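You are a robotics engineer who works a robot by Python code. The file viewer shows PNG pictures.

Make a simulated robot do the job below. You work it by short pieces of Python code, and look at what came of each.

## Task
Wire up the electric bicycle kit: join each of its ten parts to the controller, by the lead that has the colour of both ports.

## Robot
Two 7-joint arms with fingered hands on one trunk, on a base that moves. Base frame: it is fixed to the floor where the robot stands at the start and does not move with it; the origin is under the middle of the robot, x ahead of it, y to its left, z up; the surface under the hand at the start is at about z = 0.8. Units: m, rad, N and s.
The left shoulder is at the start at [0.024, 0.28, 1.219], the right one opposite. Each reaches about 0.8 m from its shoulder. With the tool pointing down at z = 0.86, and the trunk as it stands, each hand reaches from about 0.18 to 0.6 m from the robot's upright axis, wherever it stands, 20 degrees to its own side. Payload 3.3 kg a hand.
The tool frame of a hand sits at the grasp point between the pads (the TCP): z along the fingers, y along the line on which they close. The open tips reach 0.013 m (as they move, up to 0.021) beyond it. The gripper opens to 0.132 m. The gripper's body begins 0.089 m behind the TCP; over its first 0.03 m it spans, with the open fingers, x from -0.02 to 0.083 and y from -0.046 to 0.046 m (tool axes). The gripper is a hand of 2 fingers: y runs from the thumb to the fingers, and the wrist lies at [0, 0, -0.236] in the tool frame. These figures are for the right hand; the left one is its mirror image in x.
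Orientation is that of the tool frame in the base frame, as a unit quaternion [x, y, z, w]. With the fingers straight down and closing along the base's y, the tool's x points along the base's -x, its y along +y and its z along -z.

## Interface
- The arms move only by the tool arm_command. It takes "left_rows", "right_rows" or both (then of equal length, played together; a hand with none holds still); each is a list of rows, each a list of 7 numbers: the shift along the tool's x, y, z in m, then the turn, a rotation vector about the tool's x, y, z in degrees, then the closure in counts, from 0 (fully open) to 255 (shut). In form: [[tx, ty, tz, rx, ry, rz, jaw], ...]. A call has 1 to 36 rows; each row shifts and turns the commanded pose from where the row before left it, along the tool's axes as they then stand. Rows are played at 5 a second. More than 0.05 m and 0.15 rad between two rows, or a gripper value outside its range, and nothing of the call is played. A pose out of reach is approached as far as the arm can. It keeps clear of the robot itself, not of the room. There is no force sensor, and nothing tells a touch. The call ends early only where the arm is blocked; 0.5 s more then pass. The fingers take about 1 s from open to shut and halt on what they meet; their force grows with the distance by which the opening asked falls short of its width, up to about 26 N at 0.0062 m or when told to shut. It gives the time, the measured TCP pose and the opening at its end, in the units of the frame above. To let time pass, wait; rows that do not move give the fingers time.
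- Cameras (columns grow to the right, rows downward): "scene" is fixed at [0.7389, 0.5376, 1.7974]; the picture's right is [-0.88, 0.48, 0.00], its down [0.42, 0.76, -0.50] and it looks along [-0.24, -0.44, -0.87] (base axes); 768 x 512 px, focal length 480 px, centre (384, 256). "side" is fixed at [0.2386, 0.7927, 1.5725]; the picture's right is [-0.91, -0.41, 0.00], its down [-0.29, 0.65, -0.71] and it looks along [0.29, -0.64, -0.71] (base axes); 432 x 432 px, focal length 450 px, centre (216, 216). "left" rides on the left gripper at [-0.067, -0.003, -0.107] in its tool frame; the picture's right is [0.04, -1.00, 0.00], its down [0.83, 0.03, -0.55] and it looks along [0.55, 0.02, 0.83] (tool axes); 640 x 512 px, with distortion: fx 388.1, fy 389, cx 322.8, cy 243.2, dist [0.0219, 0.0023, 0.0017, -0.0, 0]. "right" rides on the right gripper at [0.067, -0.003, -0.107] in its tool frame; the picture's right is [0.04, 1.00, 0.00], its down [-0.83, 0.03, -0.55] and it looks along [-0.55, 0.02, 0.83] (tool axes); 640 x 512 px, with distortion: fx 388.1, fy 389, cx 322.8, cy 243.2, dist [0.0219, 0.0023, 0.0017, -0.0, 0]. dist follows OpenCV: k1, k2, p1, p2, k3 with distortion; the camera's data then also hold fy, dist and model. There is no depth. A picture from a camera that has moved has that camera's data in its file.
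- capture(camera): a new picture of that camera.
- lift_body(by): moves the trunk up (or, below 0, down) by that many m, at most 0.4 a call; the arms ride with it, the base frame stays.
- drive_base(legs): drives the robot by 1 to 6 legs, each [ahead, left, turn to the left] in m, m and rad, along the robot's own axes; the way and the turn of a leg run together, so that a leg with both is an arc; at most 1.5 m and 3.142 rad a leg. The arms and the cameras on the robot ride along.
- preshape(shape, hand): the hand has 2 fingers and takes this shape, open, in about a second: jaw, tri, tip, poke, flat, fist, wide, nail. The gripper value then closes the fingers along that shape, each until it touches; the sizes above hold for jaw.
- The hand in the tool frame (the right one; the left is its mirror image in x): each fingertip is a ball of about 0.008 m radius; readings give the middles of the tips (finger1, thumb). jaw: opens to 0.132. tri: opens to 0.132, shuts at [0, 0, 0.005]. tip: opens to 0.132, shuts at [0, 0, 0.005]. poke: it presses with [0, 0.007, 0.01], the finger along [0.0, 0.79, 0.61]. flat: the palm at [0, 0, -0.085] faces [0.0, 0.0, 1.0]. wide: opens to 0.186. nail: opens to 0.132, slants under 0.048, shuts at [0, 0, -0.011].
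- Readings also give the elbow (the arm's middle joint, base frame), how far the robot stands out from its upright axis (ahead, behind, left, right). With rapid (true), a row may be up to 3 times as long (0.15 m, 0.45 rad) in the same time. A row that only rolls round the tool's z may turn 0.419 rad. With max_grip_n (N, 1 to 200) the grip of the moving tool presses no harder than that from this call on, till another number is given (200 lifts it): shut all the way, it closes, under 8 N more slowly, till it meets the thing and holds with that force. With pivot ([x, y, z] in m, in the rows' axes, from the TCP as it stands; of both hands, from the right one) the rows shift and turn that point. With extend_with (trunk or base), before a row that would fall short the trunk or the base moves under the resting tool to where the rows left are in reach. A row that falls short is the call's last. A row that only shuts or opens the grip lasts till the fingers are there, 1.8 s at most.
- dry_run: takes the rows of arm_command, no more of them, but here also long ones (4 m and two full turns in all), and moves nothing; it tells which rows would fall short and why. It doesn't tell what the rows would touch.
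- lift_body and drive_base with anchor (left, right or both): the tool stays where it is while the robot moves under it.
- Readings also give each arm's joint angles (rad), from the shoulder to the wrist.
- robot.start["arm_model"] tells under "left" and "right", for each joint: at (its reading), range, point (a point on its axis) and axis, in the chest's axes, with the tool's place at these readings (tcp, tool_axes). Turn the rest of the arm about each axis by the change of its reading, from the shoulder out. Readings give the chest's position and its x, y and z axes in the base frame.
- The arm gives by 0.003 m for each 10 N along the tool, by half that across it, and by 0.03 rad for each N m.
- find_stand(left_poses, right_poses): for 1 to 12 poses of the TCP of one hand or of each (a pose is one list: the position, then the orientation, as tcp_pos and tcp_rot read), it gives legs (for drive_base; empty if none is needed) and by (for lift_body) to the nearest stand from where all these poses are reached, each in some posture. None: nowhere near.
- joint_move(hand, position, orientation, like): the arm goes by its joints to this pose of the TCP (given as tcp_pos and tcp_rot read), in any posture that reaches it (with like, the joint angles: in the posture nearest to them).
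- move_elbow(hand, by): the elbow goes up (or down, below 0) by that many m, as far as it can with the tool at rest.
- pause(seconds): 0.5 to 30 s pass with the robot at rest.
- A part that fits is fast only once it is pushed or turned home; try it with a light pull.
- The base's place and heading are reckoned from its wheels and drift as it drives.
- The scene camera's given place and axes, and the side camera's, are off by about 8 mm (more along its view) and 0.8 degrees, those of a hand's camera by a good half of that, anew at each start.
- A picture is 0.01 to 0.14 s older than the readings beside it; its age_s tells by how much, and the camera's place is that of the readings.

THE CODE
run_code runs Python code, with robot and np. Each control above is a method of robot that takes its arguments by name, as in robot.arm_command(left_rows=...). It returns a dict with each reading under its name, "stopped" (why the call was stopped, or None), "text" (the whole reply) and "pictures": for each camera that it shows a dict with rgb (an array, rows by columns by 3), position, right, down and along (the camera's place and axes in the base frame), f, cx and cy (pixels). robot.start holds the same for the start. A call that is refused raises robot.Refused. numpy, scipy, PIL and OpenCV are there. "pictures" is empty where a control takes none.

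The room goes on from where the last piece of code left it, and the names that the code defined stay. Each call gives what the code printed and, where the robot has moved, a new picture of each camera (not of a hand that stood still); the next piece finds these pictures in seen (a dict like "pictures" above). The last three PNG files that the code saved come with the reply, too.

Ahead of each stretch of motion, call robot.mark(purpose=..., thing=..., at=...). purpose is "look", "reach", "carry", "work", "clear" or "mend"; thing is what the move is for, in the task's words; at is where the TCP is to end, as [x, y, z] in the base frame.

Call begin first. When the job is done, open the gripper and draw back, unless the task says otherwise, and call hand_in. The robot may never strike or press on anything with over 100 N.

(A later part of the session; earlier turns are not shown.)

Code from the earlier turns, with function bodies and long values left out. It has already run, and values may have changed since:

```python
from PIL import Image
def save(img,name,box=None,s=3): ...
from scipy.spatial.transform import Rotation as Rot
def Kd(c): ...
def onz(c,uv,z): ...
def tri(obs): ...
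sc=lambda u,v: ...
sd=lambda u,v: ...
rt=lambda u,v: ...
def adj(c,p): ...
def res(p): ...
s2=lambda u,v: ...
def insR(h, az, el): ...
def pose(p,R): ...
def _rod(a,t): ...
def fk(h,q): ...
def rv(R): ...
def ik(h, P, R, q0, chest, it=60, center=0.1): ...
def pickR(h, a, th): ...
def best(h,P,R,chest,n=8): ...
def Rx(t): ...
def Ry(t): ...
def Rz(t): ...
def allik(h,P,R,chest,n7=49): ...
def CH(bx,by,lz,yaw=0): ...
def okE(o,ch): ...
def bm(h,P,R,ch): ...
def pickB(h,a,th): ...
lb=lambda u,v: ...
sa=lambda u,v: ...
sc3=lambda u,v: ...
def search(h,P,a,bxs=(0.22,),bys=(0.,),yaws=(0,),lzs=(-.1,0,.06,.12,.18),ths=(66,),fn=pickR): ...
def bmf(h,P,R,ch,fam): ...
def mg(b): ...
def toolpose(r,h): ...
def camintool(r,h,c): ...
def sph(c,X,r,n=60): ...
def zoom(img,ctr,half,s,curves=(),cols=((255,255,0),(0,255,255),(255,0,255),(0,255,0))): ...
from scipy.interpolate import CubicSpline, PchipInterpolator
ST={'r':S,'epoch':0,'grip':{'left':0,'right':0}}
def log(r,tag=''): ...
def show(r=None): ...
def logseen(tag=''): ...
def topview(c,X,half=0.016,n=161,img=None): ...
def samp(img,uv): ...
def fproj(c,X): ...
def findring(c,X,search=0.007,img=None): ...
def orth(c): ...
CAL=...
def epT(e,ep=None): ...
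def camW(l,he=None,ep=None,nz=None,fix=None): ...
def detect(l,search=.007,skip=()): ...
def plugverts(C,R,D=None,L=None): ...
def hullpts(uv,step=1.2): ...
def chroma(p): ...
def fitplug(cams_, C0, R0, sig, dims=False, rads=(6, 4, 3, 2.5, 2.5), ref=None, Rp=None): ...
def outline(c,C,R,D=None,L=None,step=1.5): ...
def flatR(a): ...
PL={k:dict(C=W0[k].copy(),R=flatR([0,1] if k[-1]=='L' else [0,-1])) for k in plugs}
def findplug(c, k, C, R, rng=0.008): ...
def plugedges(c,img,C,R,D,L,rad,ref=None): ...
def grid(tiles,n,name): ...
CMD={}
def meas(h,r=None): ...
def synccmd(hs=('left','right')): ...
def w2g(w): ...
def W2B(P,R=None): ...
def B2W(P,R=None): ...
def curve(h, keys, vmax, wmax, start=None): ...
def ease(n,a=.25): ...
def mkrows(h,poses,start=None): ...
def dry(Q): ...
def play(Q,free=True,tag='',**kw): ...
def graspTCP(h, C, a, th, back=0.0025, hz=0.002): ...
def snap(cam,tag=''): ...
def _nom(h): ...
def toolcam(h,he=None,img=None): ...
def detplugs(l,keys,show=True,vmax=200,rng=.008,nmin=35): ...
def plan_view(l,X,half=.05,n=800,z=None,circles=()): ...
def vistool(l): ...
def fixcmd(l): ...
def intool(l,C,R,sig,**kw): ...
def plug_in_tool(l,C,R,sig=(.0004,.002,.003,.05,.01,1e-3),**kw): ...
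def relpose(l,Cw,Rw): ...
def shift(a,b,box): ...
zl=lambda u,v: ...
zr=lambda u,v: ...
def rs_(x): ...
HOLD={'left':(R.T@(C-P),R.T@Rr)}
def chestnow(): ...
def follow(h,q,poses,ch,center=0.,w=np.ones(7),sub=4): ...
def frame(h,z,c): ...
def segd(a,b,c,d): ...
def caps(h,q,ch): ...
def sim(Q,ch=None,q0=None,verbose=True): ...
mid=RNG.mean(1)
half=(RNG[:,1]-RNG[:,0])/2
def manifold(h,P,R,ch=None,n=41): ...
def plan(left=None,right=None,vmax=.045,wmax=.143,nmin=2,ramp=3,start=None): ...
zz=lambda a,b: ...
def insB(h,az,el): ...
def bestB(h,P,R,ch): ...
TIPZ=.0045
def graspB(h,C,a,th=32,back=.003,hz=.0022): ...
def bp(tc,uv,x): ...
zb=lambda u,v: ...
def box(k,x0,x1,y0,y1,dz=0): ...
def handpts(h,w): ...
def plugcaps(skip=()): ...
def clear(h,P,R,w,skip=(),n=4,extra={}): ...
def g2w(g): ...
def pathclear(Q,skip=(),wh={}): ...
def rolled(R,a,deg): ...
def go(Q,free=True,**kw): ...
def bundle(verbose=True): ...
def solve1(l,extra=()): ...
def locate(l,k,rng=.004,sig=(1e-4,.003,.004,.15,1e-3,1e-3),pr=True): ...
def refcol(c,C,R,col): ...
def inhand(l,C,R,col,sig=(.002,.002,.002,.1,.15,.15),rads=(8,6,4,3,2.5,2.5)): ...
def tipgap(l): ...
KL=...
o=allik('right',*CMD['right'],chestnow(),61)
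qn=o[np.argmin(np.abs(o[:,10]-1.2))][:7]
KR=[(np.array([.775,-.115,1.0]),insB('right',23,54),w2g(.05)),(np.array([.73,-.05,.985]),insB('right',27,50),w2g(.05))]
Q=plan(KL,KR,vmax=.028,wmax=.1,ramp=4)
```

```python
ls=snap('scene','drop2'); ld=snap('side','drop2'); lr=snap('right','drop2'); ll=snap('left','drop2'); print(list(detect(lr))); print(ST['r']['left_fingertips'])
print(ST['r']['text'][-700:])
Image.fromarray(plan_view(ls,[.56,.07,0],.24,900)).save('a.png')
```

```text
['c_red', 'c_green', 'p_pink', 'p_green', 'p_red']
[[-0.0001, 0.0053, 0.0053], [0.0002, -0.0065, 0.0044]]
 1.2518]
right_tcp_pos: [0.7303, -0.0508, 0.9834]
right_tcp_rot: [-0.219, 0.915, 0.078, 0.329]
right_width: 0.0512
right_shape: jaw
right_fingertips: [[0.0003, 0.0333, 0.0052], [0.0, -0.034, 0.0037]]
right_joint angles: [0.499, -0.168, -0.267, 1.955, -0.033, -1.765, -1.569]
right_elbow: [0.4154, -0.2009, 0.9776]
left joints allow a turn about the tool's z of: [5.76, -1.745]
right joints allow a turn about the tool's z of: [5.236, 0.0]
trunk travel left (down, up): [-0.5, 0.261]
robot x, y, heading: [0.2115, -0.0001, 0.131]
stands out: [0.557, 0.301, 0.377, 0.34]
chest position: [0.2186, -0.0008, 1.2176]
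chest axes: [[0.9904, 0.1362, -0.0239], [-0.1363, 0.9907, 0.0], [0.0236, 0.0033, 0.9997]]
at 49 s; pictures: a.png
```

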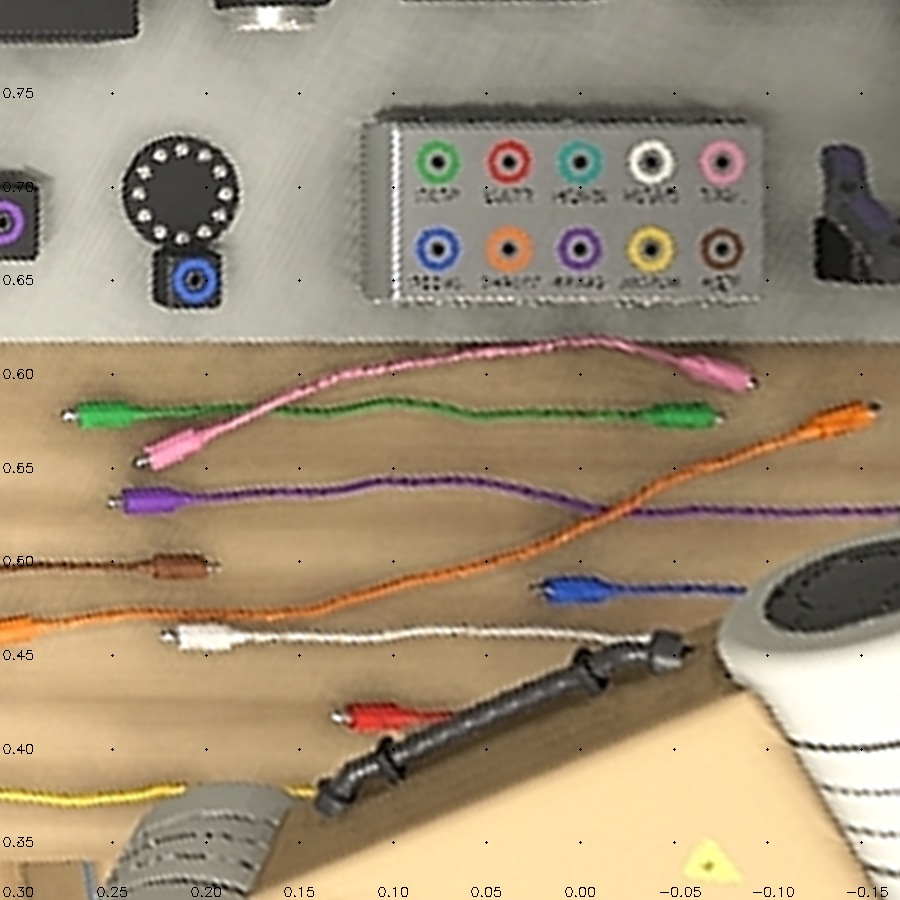

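```python
PL['pink_R'].update(C=np.array([.602,-.074,CAL['zp']]),R=flatR([-.35,-1]),gone=False); PL['pink_L'].update(C=np.array([.562,.22,CAL['zp']]),R=flatR([-.42,1]),gone=False)
solve1(lr); fixcmd(lr)
Pg,Rg=graspB('right',PL['red_L']['C'],[0,1],28,back=.002,hz=.002); print(clear('right',Pg,Rg,.017,['red_L'],5))
KR=[(np.array([.66,.02,1.0]),frame('right',[.45,.6,-.66],[-.85,.5,-.1]),w2g(.04)),(np.array([.53,.10,.93]),frame('right',[.15,.82,-.55],[-.55,.55,.6]),w2g(.025)),(Pg+[0,-.008,.028],Rg,w2g(.02))]
KL=[(np.array([.74,.12,1.17]),frame('left',[.55,-.6,-.58],[-.82,-.5,-.2]),w2g(.03)),(np.array([.72,.22,1.04]),insB('left',-30,50),w2g(.05))]
Q=plan(KL,KR); _=sim(Q); pathclear(Q)
print(np.round(follow('right',ST['r']['right_joint angles'],Q['right'],chestnow(),.15)[::3],2))
```

```text
right vis-cmd mm [-0.9  0.9 -1.5] mrad [-5.8  4.9 -2.8]
[(0.2, 'table', 'fball'), (5.3, 'yellow_R', 'tmid'), (7.7, 'yellow_R.rel', 'tlink'), (12.2, 'yellow_R.pin', 'tmid'), (39.5, 'blue_L.pin', 'fprox')]
left rows 21 err 0.0000 margin 0.35 (row 11 q5) end [1.69, 0.66, -1.46, 1.71, -1.07, -0.17, 0.37] elbow y 0.35..0.47 zmin 1.24
right rows 21 err 0.1300 margin 0.00 (row 13 q2) end [-0.24, -0.4, -0.26, 1.93, 1.47, -1.96, -1.36] elbow y -0.20..-0.14 zmin 0.95
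arm gap min 0.128 at row 0, end 0.344
left least clearance ((102.0, 'head', 'fnail'), 20) end (102.0, 'head', 'fnail')
right least clearance ((20.2, 'red_L', 'fball'), 20) end (20.2, 'red_L', 'fball')
[[ 0.5  -0.18 -0.26  1.94 -0.01 -1.75 -1.56  0.    0.42 -0.2   0.98]
 [ 0.46 -0.26 -0.22  1.98  0.2  -1.74 -1.51  0.    0.4  -0.18  0.98]
 [ 0.42 -0.28 -0.34  2.05  0.66 -1.74 -1.46  0.    0.39 -0.17  0.97]
 [ 0.43 -0.25 -0.5   2.07  0.91 -1.82 -1.13  0.    0.39 -0.17  0.97]
 [ 0.33 -0.33 -0.61  2.02  1.33 -1.86 -1.17  0.    0.36 -0.15  0.97]
 [ 0.03 -0.4  -0.49  2.03  1.47 -1.86 -1.32  0.06  0.28 -0.15  0.96]
 [-0.19 -0.4  -0.32  1.98  1.47 -1.94 -1.35  0.11  0.23 -0.16  0.95]]
at 49 s; pictures: none, as the robot has not moved
```

```python
def goodq(h,P,R,ch=None,near=None,ymin=-.43):
    ch=ch or chestnow(); o=okE(allik(h,P,R,ch,81),ch); o=o[o[:,9]>ymin]
    if not len(o): return None
    cost=(((o[:,:7]-mid)/half)**2).sum(1)+5*np.maximum(0,.3-o[:,7])
    if near is not None: cost=cost+.3*((o[:,:7]-near)**2).sum(1)
    return o[np.argmin(cost)][:7]
def jkeys(h,q1,P1,R1,g1,n=4,q0=None,ch=None,lift=0.,start=None):
    # via poses along a joint-space blend, ending exactly at (P1,R1)
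    cp,cR=ch or chestnow(); q0=np.array(ST['r'][h+'_joint angles'] if q0 is None else q0); g0=ST['grip'][h]; K=[]
    for s in np.arange(1,n)/n:
        p,T,_,_=fk(h,q0+(q1-q0)*s); K.append((cp+cR@p+[0,0,lift*np.sin(np.pi*s)],cR@T,g0+(g1-g0)*s))
    return K+[(P1,R1,g1)]
def curve(h,keys,vmax,wmax,start=None):
    P,R=start or CMD[h]; Ps=[P]+[np.array(k[0],float) for k in keys]; Rs=[R]+[k[1] for k in keys]; G=[ST['grip'][h]]
    for k in keys: G.append(G[-1] if len(k)<3 or k[2] is None else k[2])
    ef=[max(np.linalg.norm(Ps[i+1]-Ps[i])/vmax,np.linalg.norm(rv(Rs[i].T@Rs[i+1]))/wmax,.6) for i in range(len(keys))]; t=np.r_[0,np.cumsum(ef)]; T=t[-1]; t=t/T
    qs=[Rot.from_matrix(x).as_quat() for x in Rs]
    for i in range(1,len(qs)): qs[i]=qs[i]*np.sign(qs[i]@qs[i-1])
    fp=PchipInterpolator(t,np.array(Ps)); fg=PchipInterpolator(t,G); fq=PchipInterpolator(t,np.array(qs))
    return (lambda s:(fp(s),Rot.from_quat(fq(s)).as_matrix(),round(float(np.clip(fg(s),0,255)),3))),T
Ph=Pg+[0,-.008,.028]; q1=goodq('right',Ph,Rg); print(q1)
KR=jkeys('right',q1,Ph,Rg,w2g(.02),5); print(np.round([k[0] for k in KR],3))
Q=plan(KL,KR); _=sim(Q); pathclear(Q); print(np.round(follow('right',ST['r']['right_joint angles'],Q['right'],chestnow(),.15)[::3],2))
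```

```text
[ 0.33480572  0.47704123 -1.17685964  2.00585084 -0.46658878 -0.42206569  2.1       ]
[[ 0.737 -0.014  0.992]
 [ 0.71   0.037  0.979]
 [ 0.645  0.085  0.943]
 [ 0.545  0.109  0.89 ]
 [ 0.419  0.099  0.838]]
left rows 24 err 0.0000 margin 0.36 (row 10 q5) end [1.68, 0.66, -1.46, 1.71, -1.08, -0.17, 0.36] elbow y 0.35..0.47 zmin 1.24
right rows 24 err 0.0000 margin 0.15 (row 10 q2) end [-0.08, 0.12, -0.5, 1.96, -1.05, -0.57, 1.84] elbow y -0.30..-0.19 zmin 0.93
arm gap min 0.128 at row 0, end 0.290
left least clearance ((102.0, 'head', 'fnail'), 23) end (102.0, 'head', 'fnail')
right least clearance ((18.9, 'red_L', 'tball'), 22) end (20.2, 'red_L', 'tball')
[[ 0.5  -0.15 -0.29  1.94 -0.02 -1.73 -1.53  0.    0.42 -0.2   0.98]
 [ 0.48 -0.04 -0.47  1.97  0.1  -1.55 -1.15  0.    0.42 -0.23  0.97]
 [ 0.39 -0.08 -0.55  1.97  0.21 -1.35 -0.86  0.    0.39 -0.22  0.96]
 [ 0.15 -0.25 -0.42  1.98 -0.   -1.14 -0.57  0.    0.32 -0.19  0.94]
 [ 0.05 -0.23 -0.34  1.98 -0.48 -1.03  0.12  0.    0.3  -0.2   0.94]
 [-0.02 -0.19 -0.3   1.97 -0.84 -0.92  0.73  0.    0.28 -0.21  0.93]
 [-0.1  -0.07 -0.34  1.96 -0.98 -0.74  1.21  0.    0.26 -0.25  0.93]
 [-0.11  0.05 -0.43  1.96 -1.07 -0.63  1.69  0.    0.26 -0.28  0.93]]
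at 49 s; pictures: none, as the robot has not moved
```

```python
robot.mark(purpose='reach',thing='red lead, first plug',at=[float(x) for x in Pg])
r=go(Q)
def look(h,tag,marks=(),pr=True):
    l=snap(h,tag); detect(l); l['plugs']={}
    if marks: detplugs(l,marks,False,470,.003)
    e=solve1(l)
    if pr: print(h,'marks',list(l['rings']),list(l['plugs']),'err',e,'nz',np.round(l['nz']*1e3,1))
    return l
def detplugs(l,keys,show=True,vmax=470,rng=.003,nmin=45):
    c=camW(l); l.setdefault('plugs',{})
    for k in keys:
        if PL[k].get('moved') or PL[k].get('gone'): continue
        u=fproj(c,PL[k]['C']); dep=(PL[k]['C']-c['position'])@c['along']
        if dep>.05 and 30<u[0]<610 and 25<u[1]<vmax:
            f=locate(l,k,rng,pr=show)
            if f['n']>nmin and f['med']<.25 and np.linalg.norm(f['C']-PL[k]['C'])<.004: l['plugs'][k]=fproj(c,f['C'])
if r:
    l=look('right','hover red_L',['red_L','white_L','brown_R','orange_L','purple_L']); print(r['right_fingertips'],r['right_elbow']); f=locate(l,'red_L',.003)
    c=camW(l); tc=toolcam('right'); Image.fromarray(zoom(c['rgb'],(325,210),(100,80),4,[outline(c,f['C'],f['R'])]+[sph(tc,np.array([0,s*.0175,TIPZ]),.008) for s in(1,-1)])).save('a.png')
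```

```text
left meas-cmd mm [-0.9  0.5 -1.1] mrad [-1.6  5.3 -0.9] w 0.0492 q [1.65, 0.65, -1.4, 1.71, -1.12, -0.19, 0.36]
right meas-cmd mm [ 1.6  0.4 -0.2] mrad [ 4.1 -8.2 -0. ] w 0.0202 q [-0.16, -0.02, -0.32, 1.94, -1.22, -0.63, 1.74]
right marks [] ['red_L', 'white_L', 'purple_L'] err 0.84 nz [-0.9  1.5 -0.7 -0.   0.6  1.2]
[[0.0001, 0.0188, 0.0056], [0.0001, -0.0188, 0.0053]] [0.243, -0.2667, 0.9279]
red_L [0.4185 0.1125 0.8064] moved [-0.  -0.3  0. ] axis [-0.003  1.     0.   ] 121 0.2
at 56 s; pictures: scene, right, left, side, a.png
```

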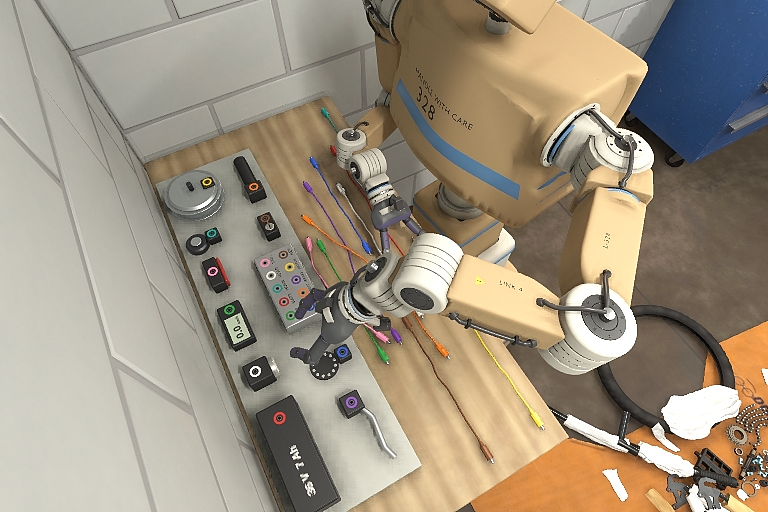

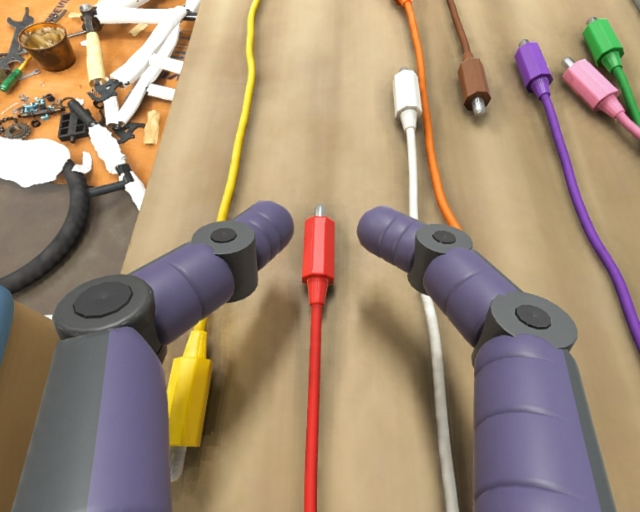

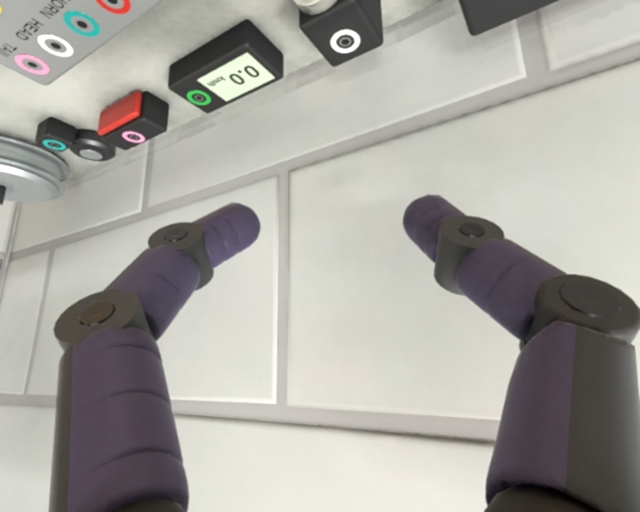

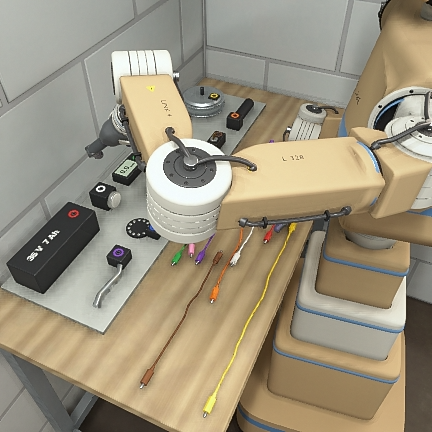

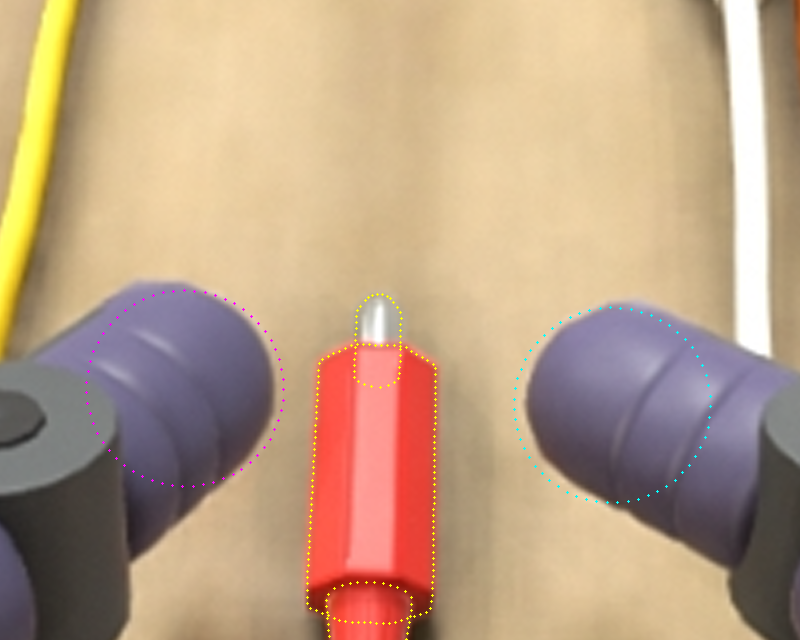

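```python
fixcmd(l); PL['red_L'].update(C=f['C'],R=f['R'],moved=True)
Pg,Rg=graspB('right',f['C'],f['R'][:2,2],28,back=.002,hz=.0014); go_=w2g(.018)
robot.mark(purpose='reach',thing='red lead, first plug',at=[float(x) for x in Pg])
Q=plan(right=[(Pg+[0,0,.008],Rg,go_),(Pg,Rg,go_)],vmax=.012,ramp=2); r=play(Q,free=False); print(r['right_fingertips'])
l0=snap('right','at red_L'); Ct,Rt=Rg.T@(f['C']-Pg),Rg.T@f['R']
SEQ=[]
def track(h,col,tag,C,R,sig=(.002,.002,.002,.1,.15,.02)):
    q=snap(h,tag); f=inhand(q,C,R,col,sig); a=f['R'][:,2]; off=f['R'].T@(f['C']-[0,0,TIPZ])
    print('%-10s off(up,side,along)'%tag,np.round(off*1e3,1),'theta %.1f yaw %.1f'%(np.degrees(np.arctan2(abs(a[0]),a[2])),np.degrees(np.arcsin(a[1]))),f['n'],round(f['med'],2),'w',ST['r'][h+'_width'],np.round(np.array(ST['r'][h+'_fingertips'])[:,1:]*1e3,1).tolist())
    SEQ.append(zoom(q['c']['rgb'],(326,225),(50,72),3,[outline(f['tc'],f['C'],f['R'],step=2.5)])); return f
f=track('right','red','open',Ct,Rt)
gc=w2g(.0085); P,R=CMD['right']; r=play({'right':[(P,R,gc)]},free=False); f=track('right','red','closed',f['C'],f['R'])
robot.mark(purpose='carry',thing='red lead',at=[0.70,0.08,1.36])
r=play({'right':[(P+[0,0,z],R,gc) for z in(.004,.011)]},free=False); f=track('right','red','up 1cm',f['C'],f['R'])
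grid(SEQ,4,'a.png')
```

```text
right vis-cmd mm [1.1 2.3 0.1] mrad [ 2.4 -7.3  0.3]
right meas-cmd mm [ 0.3 -0.5  0.6] mrad [ 2.9  4.6 -5. ] w 0.0183 q [-0.18, -0.03, -0.32, 1.82, -1.14, -0.6, 1.61]
[[-0.0003, 0.0168, 0.0049], [0.0001, -0.0185, 0.005]]
open       off(up,side,along) [-1.9  0.3  1.2] theta 26.8 yaw -0.1 145 0.05 w 0.0183 [[16.8, 4.9], [-18.5, 5.0]]
right meas-cmd mm [-0.4 -1.8  0.8] mrad [ 0.9  6.6 -5.5] w 0.0131 q [-0.18, -0.03, -0.32, 1.82, -1.14, -0.6, 1.6]
closed     off(up,side,along) [-1.6 -0.7 -0.3] theta 29.3 yaw 0.2 102 0.1 w 0.0131 [[9.9, 3.1], [-11.5, 2.5]]
right meas-cmd mm [-0.2 -1.5 -0.3] mrad [-2.2  3.4 -5.7] w 0.0124 q [-0.18, -0.03, -0.32, 1.87, -1.17, -0.62, 1.66]
up 1cm     off(up,side,along) [-1.9 -0.6  0.2] theta 29.9 yaw -0.4 110 0.07 w 0.0124 [[11.0, 4.4], [-12.6, 3.9]]
at 59 s; pictures: scene, right, side, a.png
```

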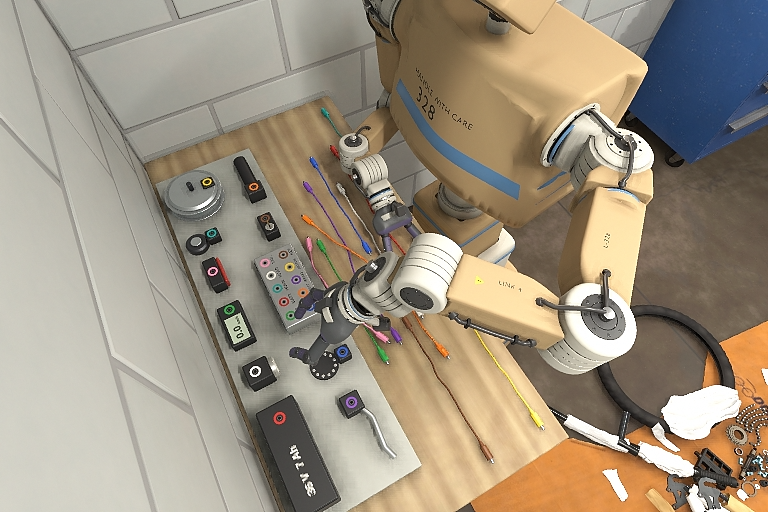

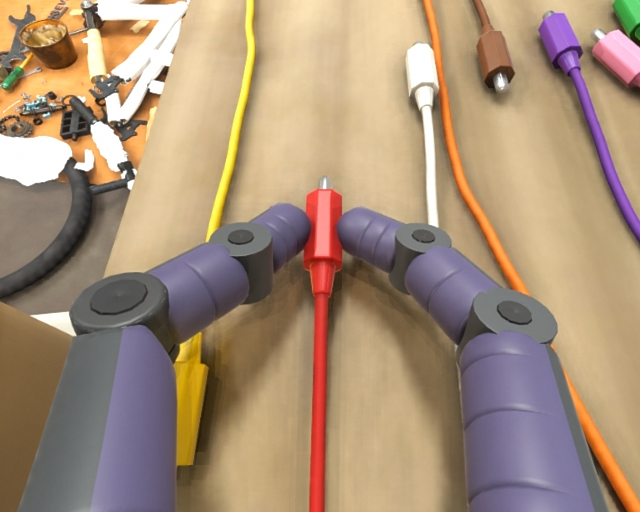

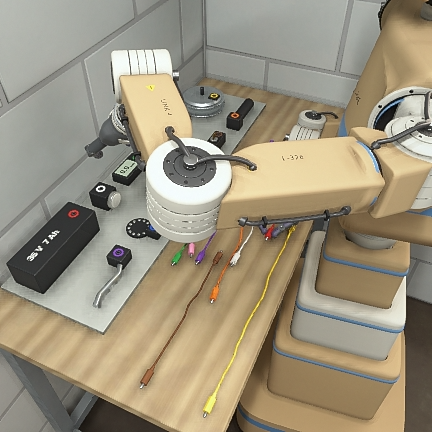

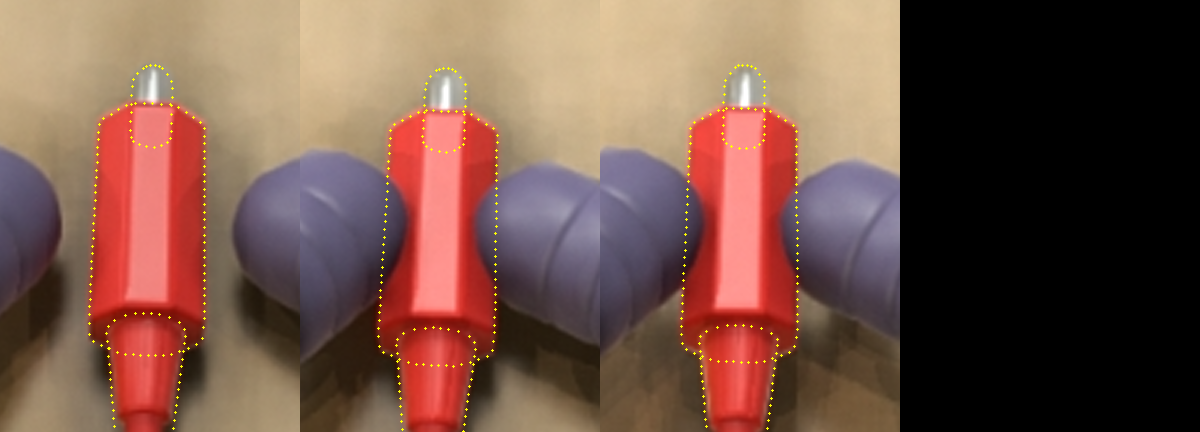

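```python
SEQ=[]; P,R=CMD['right']
for tgt in([.006,-.005,.035],[.02,-.018,.085],[.045,-.04,.15]):
    Q=plan(right=[(P+tgt,R,gc)],vmax=.018,ramp=1); r=play(Q,free=False); f0=f; f=track('right','red','z+%.2f'%tgt[2],f['C'],f['R'])
    if f['n']<60 or np.linalg.norm(f['C']-f0['C'])>.0012: break
grid(SEQ,4,'a.png')
```

```text
right meas-cmd mm [-0.  -1.9 -1.3] mrad [-1.   5.6 -1.1] w 0.0123 q [-0.09, 0.04, -0.38, 2.0, -1.24, -0.63, 1.91]
z+0.04     off(up,side,along) [-2.1 -0.8  0.7] theta 28.5 yaw 0.5 114 0.12 w 0.0123 [[11.0, 4.4], [-12.6, 3.9]]
right meas-cmd mm [ 1.2 -1.  -1.7] mrad [-2.2  5.3  2. ] w 0.012 q [0.13, 0.21, -0.53, 2.17, -1.23, -0.57, 2.3]
z+0.09     off(up,side,along) [-2.4 -0.6  0.9] theta 29.4 yaw 0.0 116 0.11 w 0.012 [[11.0, 4.4], [-12.6, 3.9]]
right meas-cmd mm [ 0.7 -2.2 -0.1] mrad [-1.   3.2 -2.6] w 0.0119 q [0.48, 0.39, -0.64, 2.35, -1.24, -0.44, 2.78]
z+0.15     off(up,side,along) [-2.2 -0.6  0.9] theta 30.1 yaw -0.1 117 0.11 w 0.0119 [[11.0, 4.4], [-12.6, 3.9]]
at 63 s; pictures: scene, right, side, a.png
```

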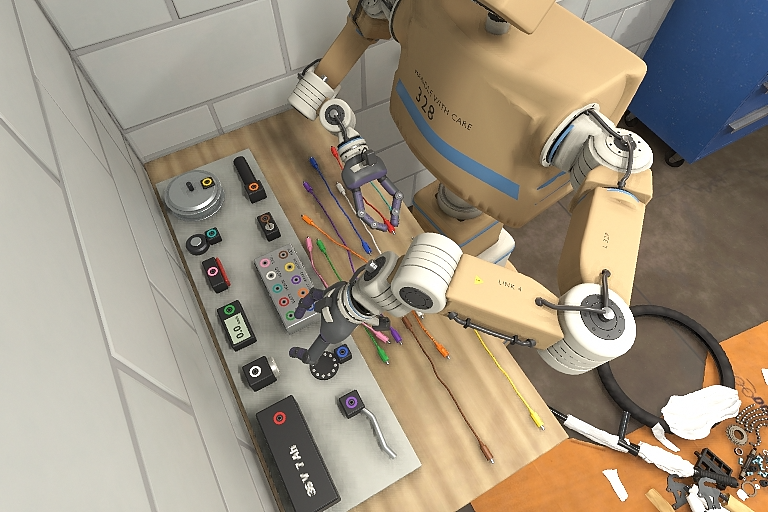

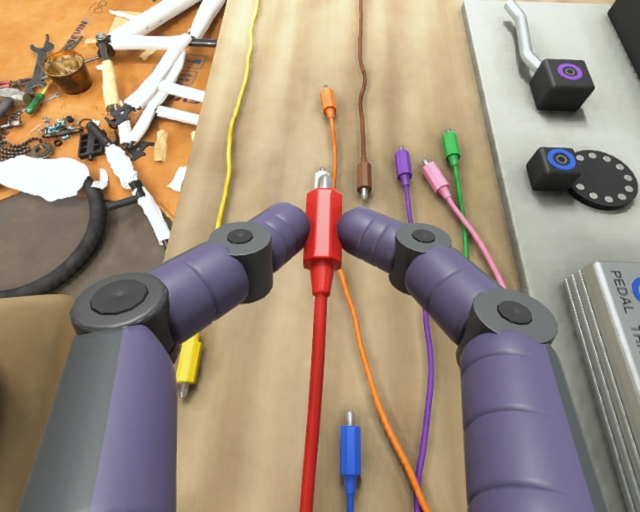

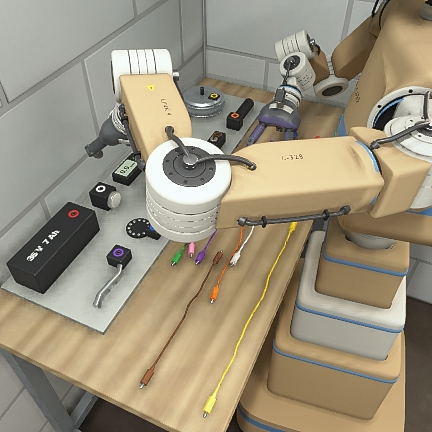

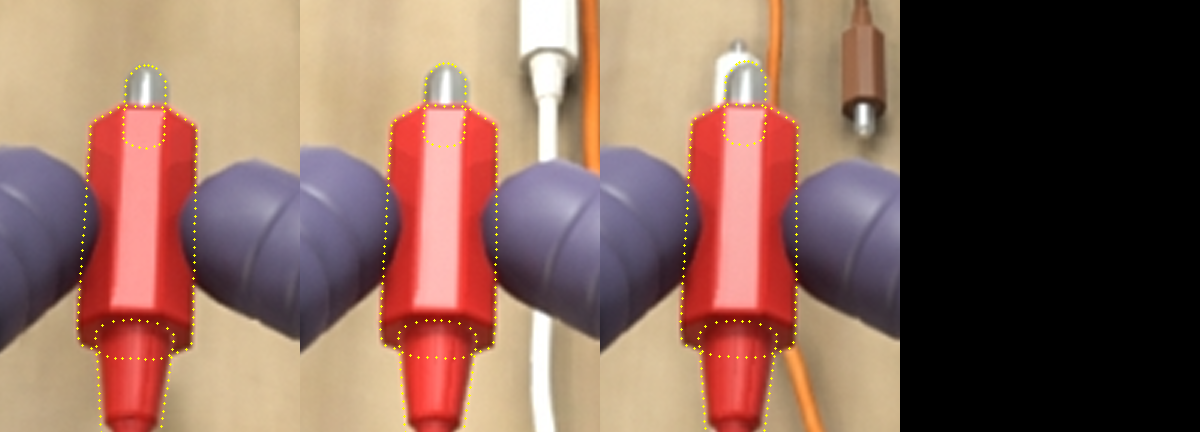

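```python
HOLD['right']=(f['C'],f['R']); PL['red_L']['gone']=True; PL['red_R'].update(gone=True,moved=True)
save(seen['scene']['rgb'],'a.png',(290,90,450,270),6)
KR=[(np.array([.51,.03,1.08]),frame('right',[.2,.88,-.42],[-.45,.45,.77]),gc),(np.array([.57,-.01,1.22]),frame('right',[.4,.85,-.33],[-.72,.5,.45]),gc),(np.array([.68,.09,1.36]),frame('right',[.55,.8,-.22],[-.8,.55,.1]),gc)]
Q=plan(right=KR,vmax=.022,wmax=.08,ramp=2); _=sim(Q); print(np.round(follow('right',ST['r']['right_joint angles'],Q['right'],chestnow(),.15)[::3],2))
```

```text
right rows 25 err 0.0433 margin 0.00 (row 5 q4) end [2.15, 0.46, -1.38, 1.82, -0.79, -0.25, 2.38] elbow y -0.47..-0.35 zmin 0.99
arm gap min 0.178 at row 7, end 0.192
[[ 0.51  0.41 -0.68  2.34 -1.2  -0.45  2.75  0.    0.43 -0.36  0.99]
 [ 0.71  0.52 -0.75  2.47 -1.14 -0.47  2.79  0.    0.47 -0.38  1.03]
 [ 1.12  0.71 -1.01  2.51 -0.92 -0.47  2.84  0.02  0.51 -0.42  1.13]
 [ 1.62  0.87 -1.34  2.51 -0.69 -0.42  2.85  0.04  0.51 -0.45  1.23]
 [ 1.99  0.95 -1.52  2.51 -0.62 -0.33  2.82  0.03  0.48 -0.47  1.3 ]
 [ 2.13  0.91 -1.49  2.45 -0.67 -0.25  2.76  0.    0.47 -0.46  1.33]
 [ 2.16  0.78 -1.43  2.25 -0.74 -0.23  2.64  0.    0.48 -0.43  1.35]
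 [ 2.16  0.6  -1.4   2.02 -0.78 -0.25  2.5   0.    0.5  -0.39  1.36]
 [ 2.15  0.46 -1.38  1.82 -0.79 -0.25  2.38  0.    0.51 -0.35  1.37]]
at 63 s; pictures: a.png
```

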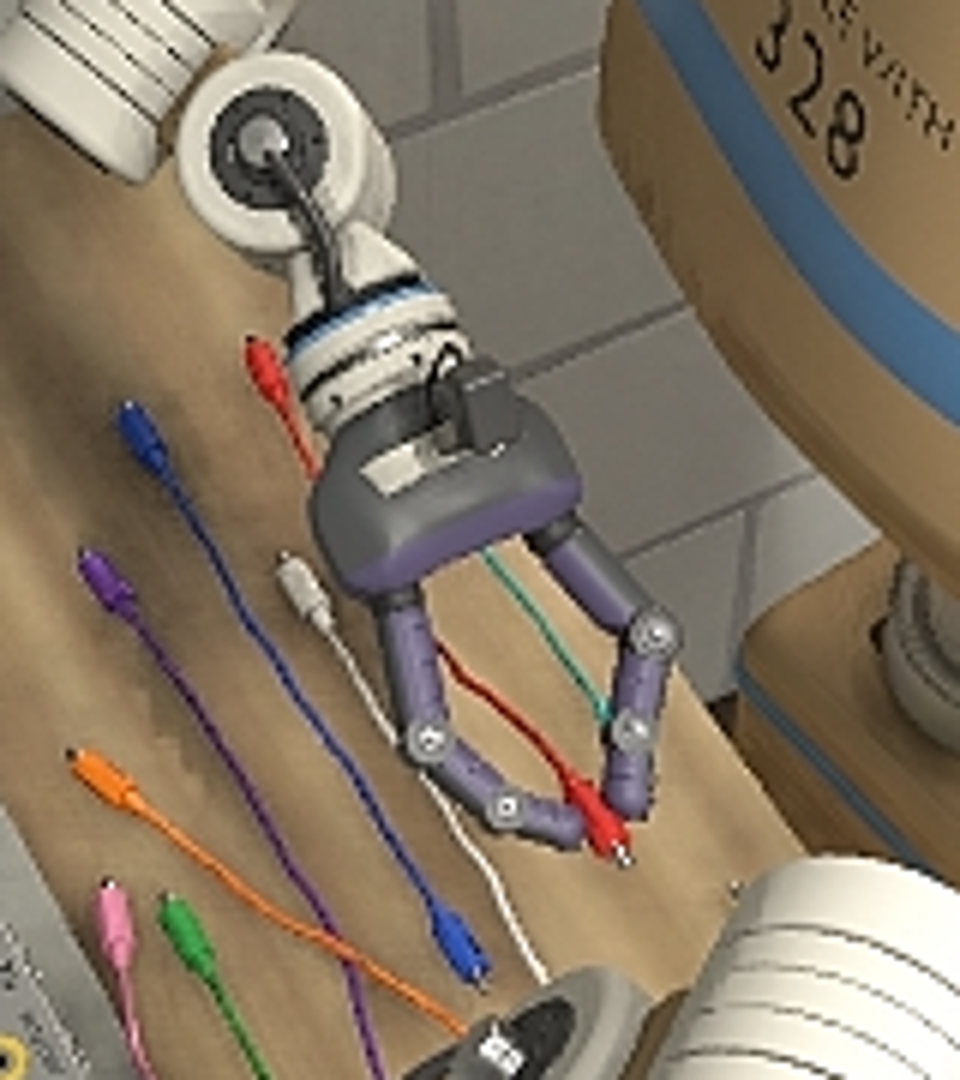

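```python
KR=[(np.array([.47,.135,1.09]),frame('right',[.05,.88,-.47],[-.5,.42,.75]),gc),(np.array([.50,.15,1.24]),frame('right',[.12,.93,-.33],[-.82,.28,.5]),gc),(np.array([.69,.12,1.36]),frame('right',[.5,.84,-.2],[-.85,.5,.1]),gc)]
Q=plan(right=KR,vmax=.024,wmax=.08,ramp=2); _=sim(Q); print(np.round(follow('right',ST['r']['right_joint angles'],Q['right'],chestnow(),.15)[::3],2))
```

```text
right rows 25 err 0.0000 margin 0.09 (row 7 q7) end [1.89, 0.33, -1.07, 1.67, -0.92, -0.31, 2.11] elbow y -0.35..-0.27 zmin 0.99
arm gap min 0.096 at row 15, end 0.174
[[ 0.53  0.38 -0.7   2.32 -1.21 -0.46  2.76  0.    0.44 -0.35  0.99]
 [ 0.81  0.28 -0.83  2.32 -1.26 -0.52  2.84  0.    0.49 -0.31  1.03]
 [ 1.1   0.19 -0.92  2.3  -1.28 -0.52  2.9   0.    0.54 -0.27  1.1 ]
 [ 1.33  0.18 -0.92  2.28 -1.23 -0.45  2.86  0.    0.56 -0.27  1.16]
 [ 1.53  0.21 -0.9   2.22 -1.13 -0.36  2.73  0.    0.56 -0.28  1.22]
 [ 1.72  0.24 -0.91  2.1  -1.11 -0.32  2.65  0.    0.56 -0.29  1.27]
 [ 1.83  0.29 -0.96  1.95 -1.06 -0.29  2.48  0.    0.55 -0.3   1.3 ]
 [ 1.88  0.32 -1.02  1.79 -0.99 -0.29  2.27  0.    0.55 -0.31  1.32]
 [ 1.89  0.33 -1.07  1.67 -0.92 -0.31  2.11  0.    0.55 -0.31  1.32]]
at 63 s; pictures: none, as the robot has not moved
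```

```python
import inspect, time
a=snap('scene','ctx'); b=snap('side','ctx'); c=snap('right','ctx')
from PIL import Image
Image.fromarray(a['c']['rgb']).resize((1536,1024),Image.LANCZOS).save('a.png')
Image.fromarray(b['c']['rgb']).resize((1080,1080),Image.LANCZOS).save('b.png')
Image.fromarray(c['c']['rgb']).resize((1280,1024),Image.LANCZOS).save('c.png')
```

```text
at 64 s; pictures: a.png, b.png, c.png
```

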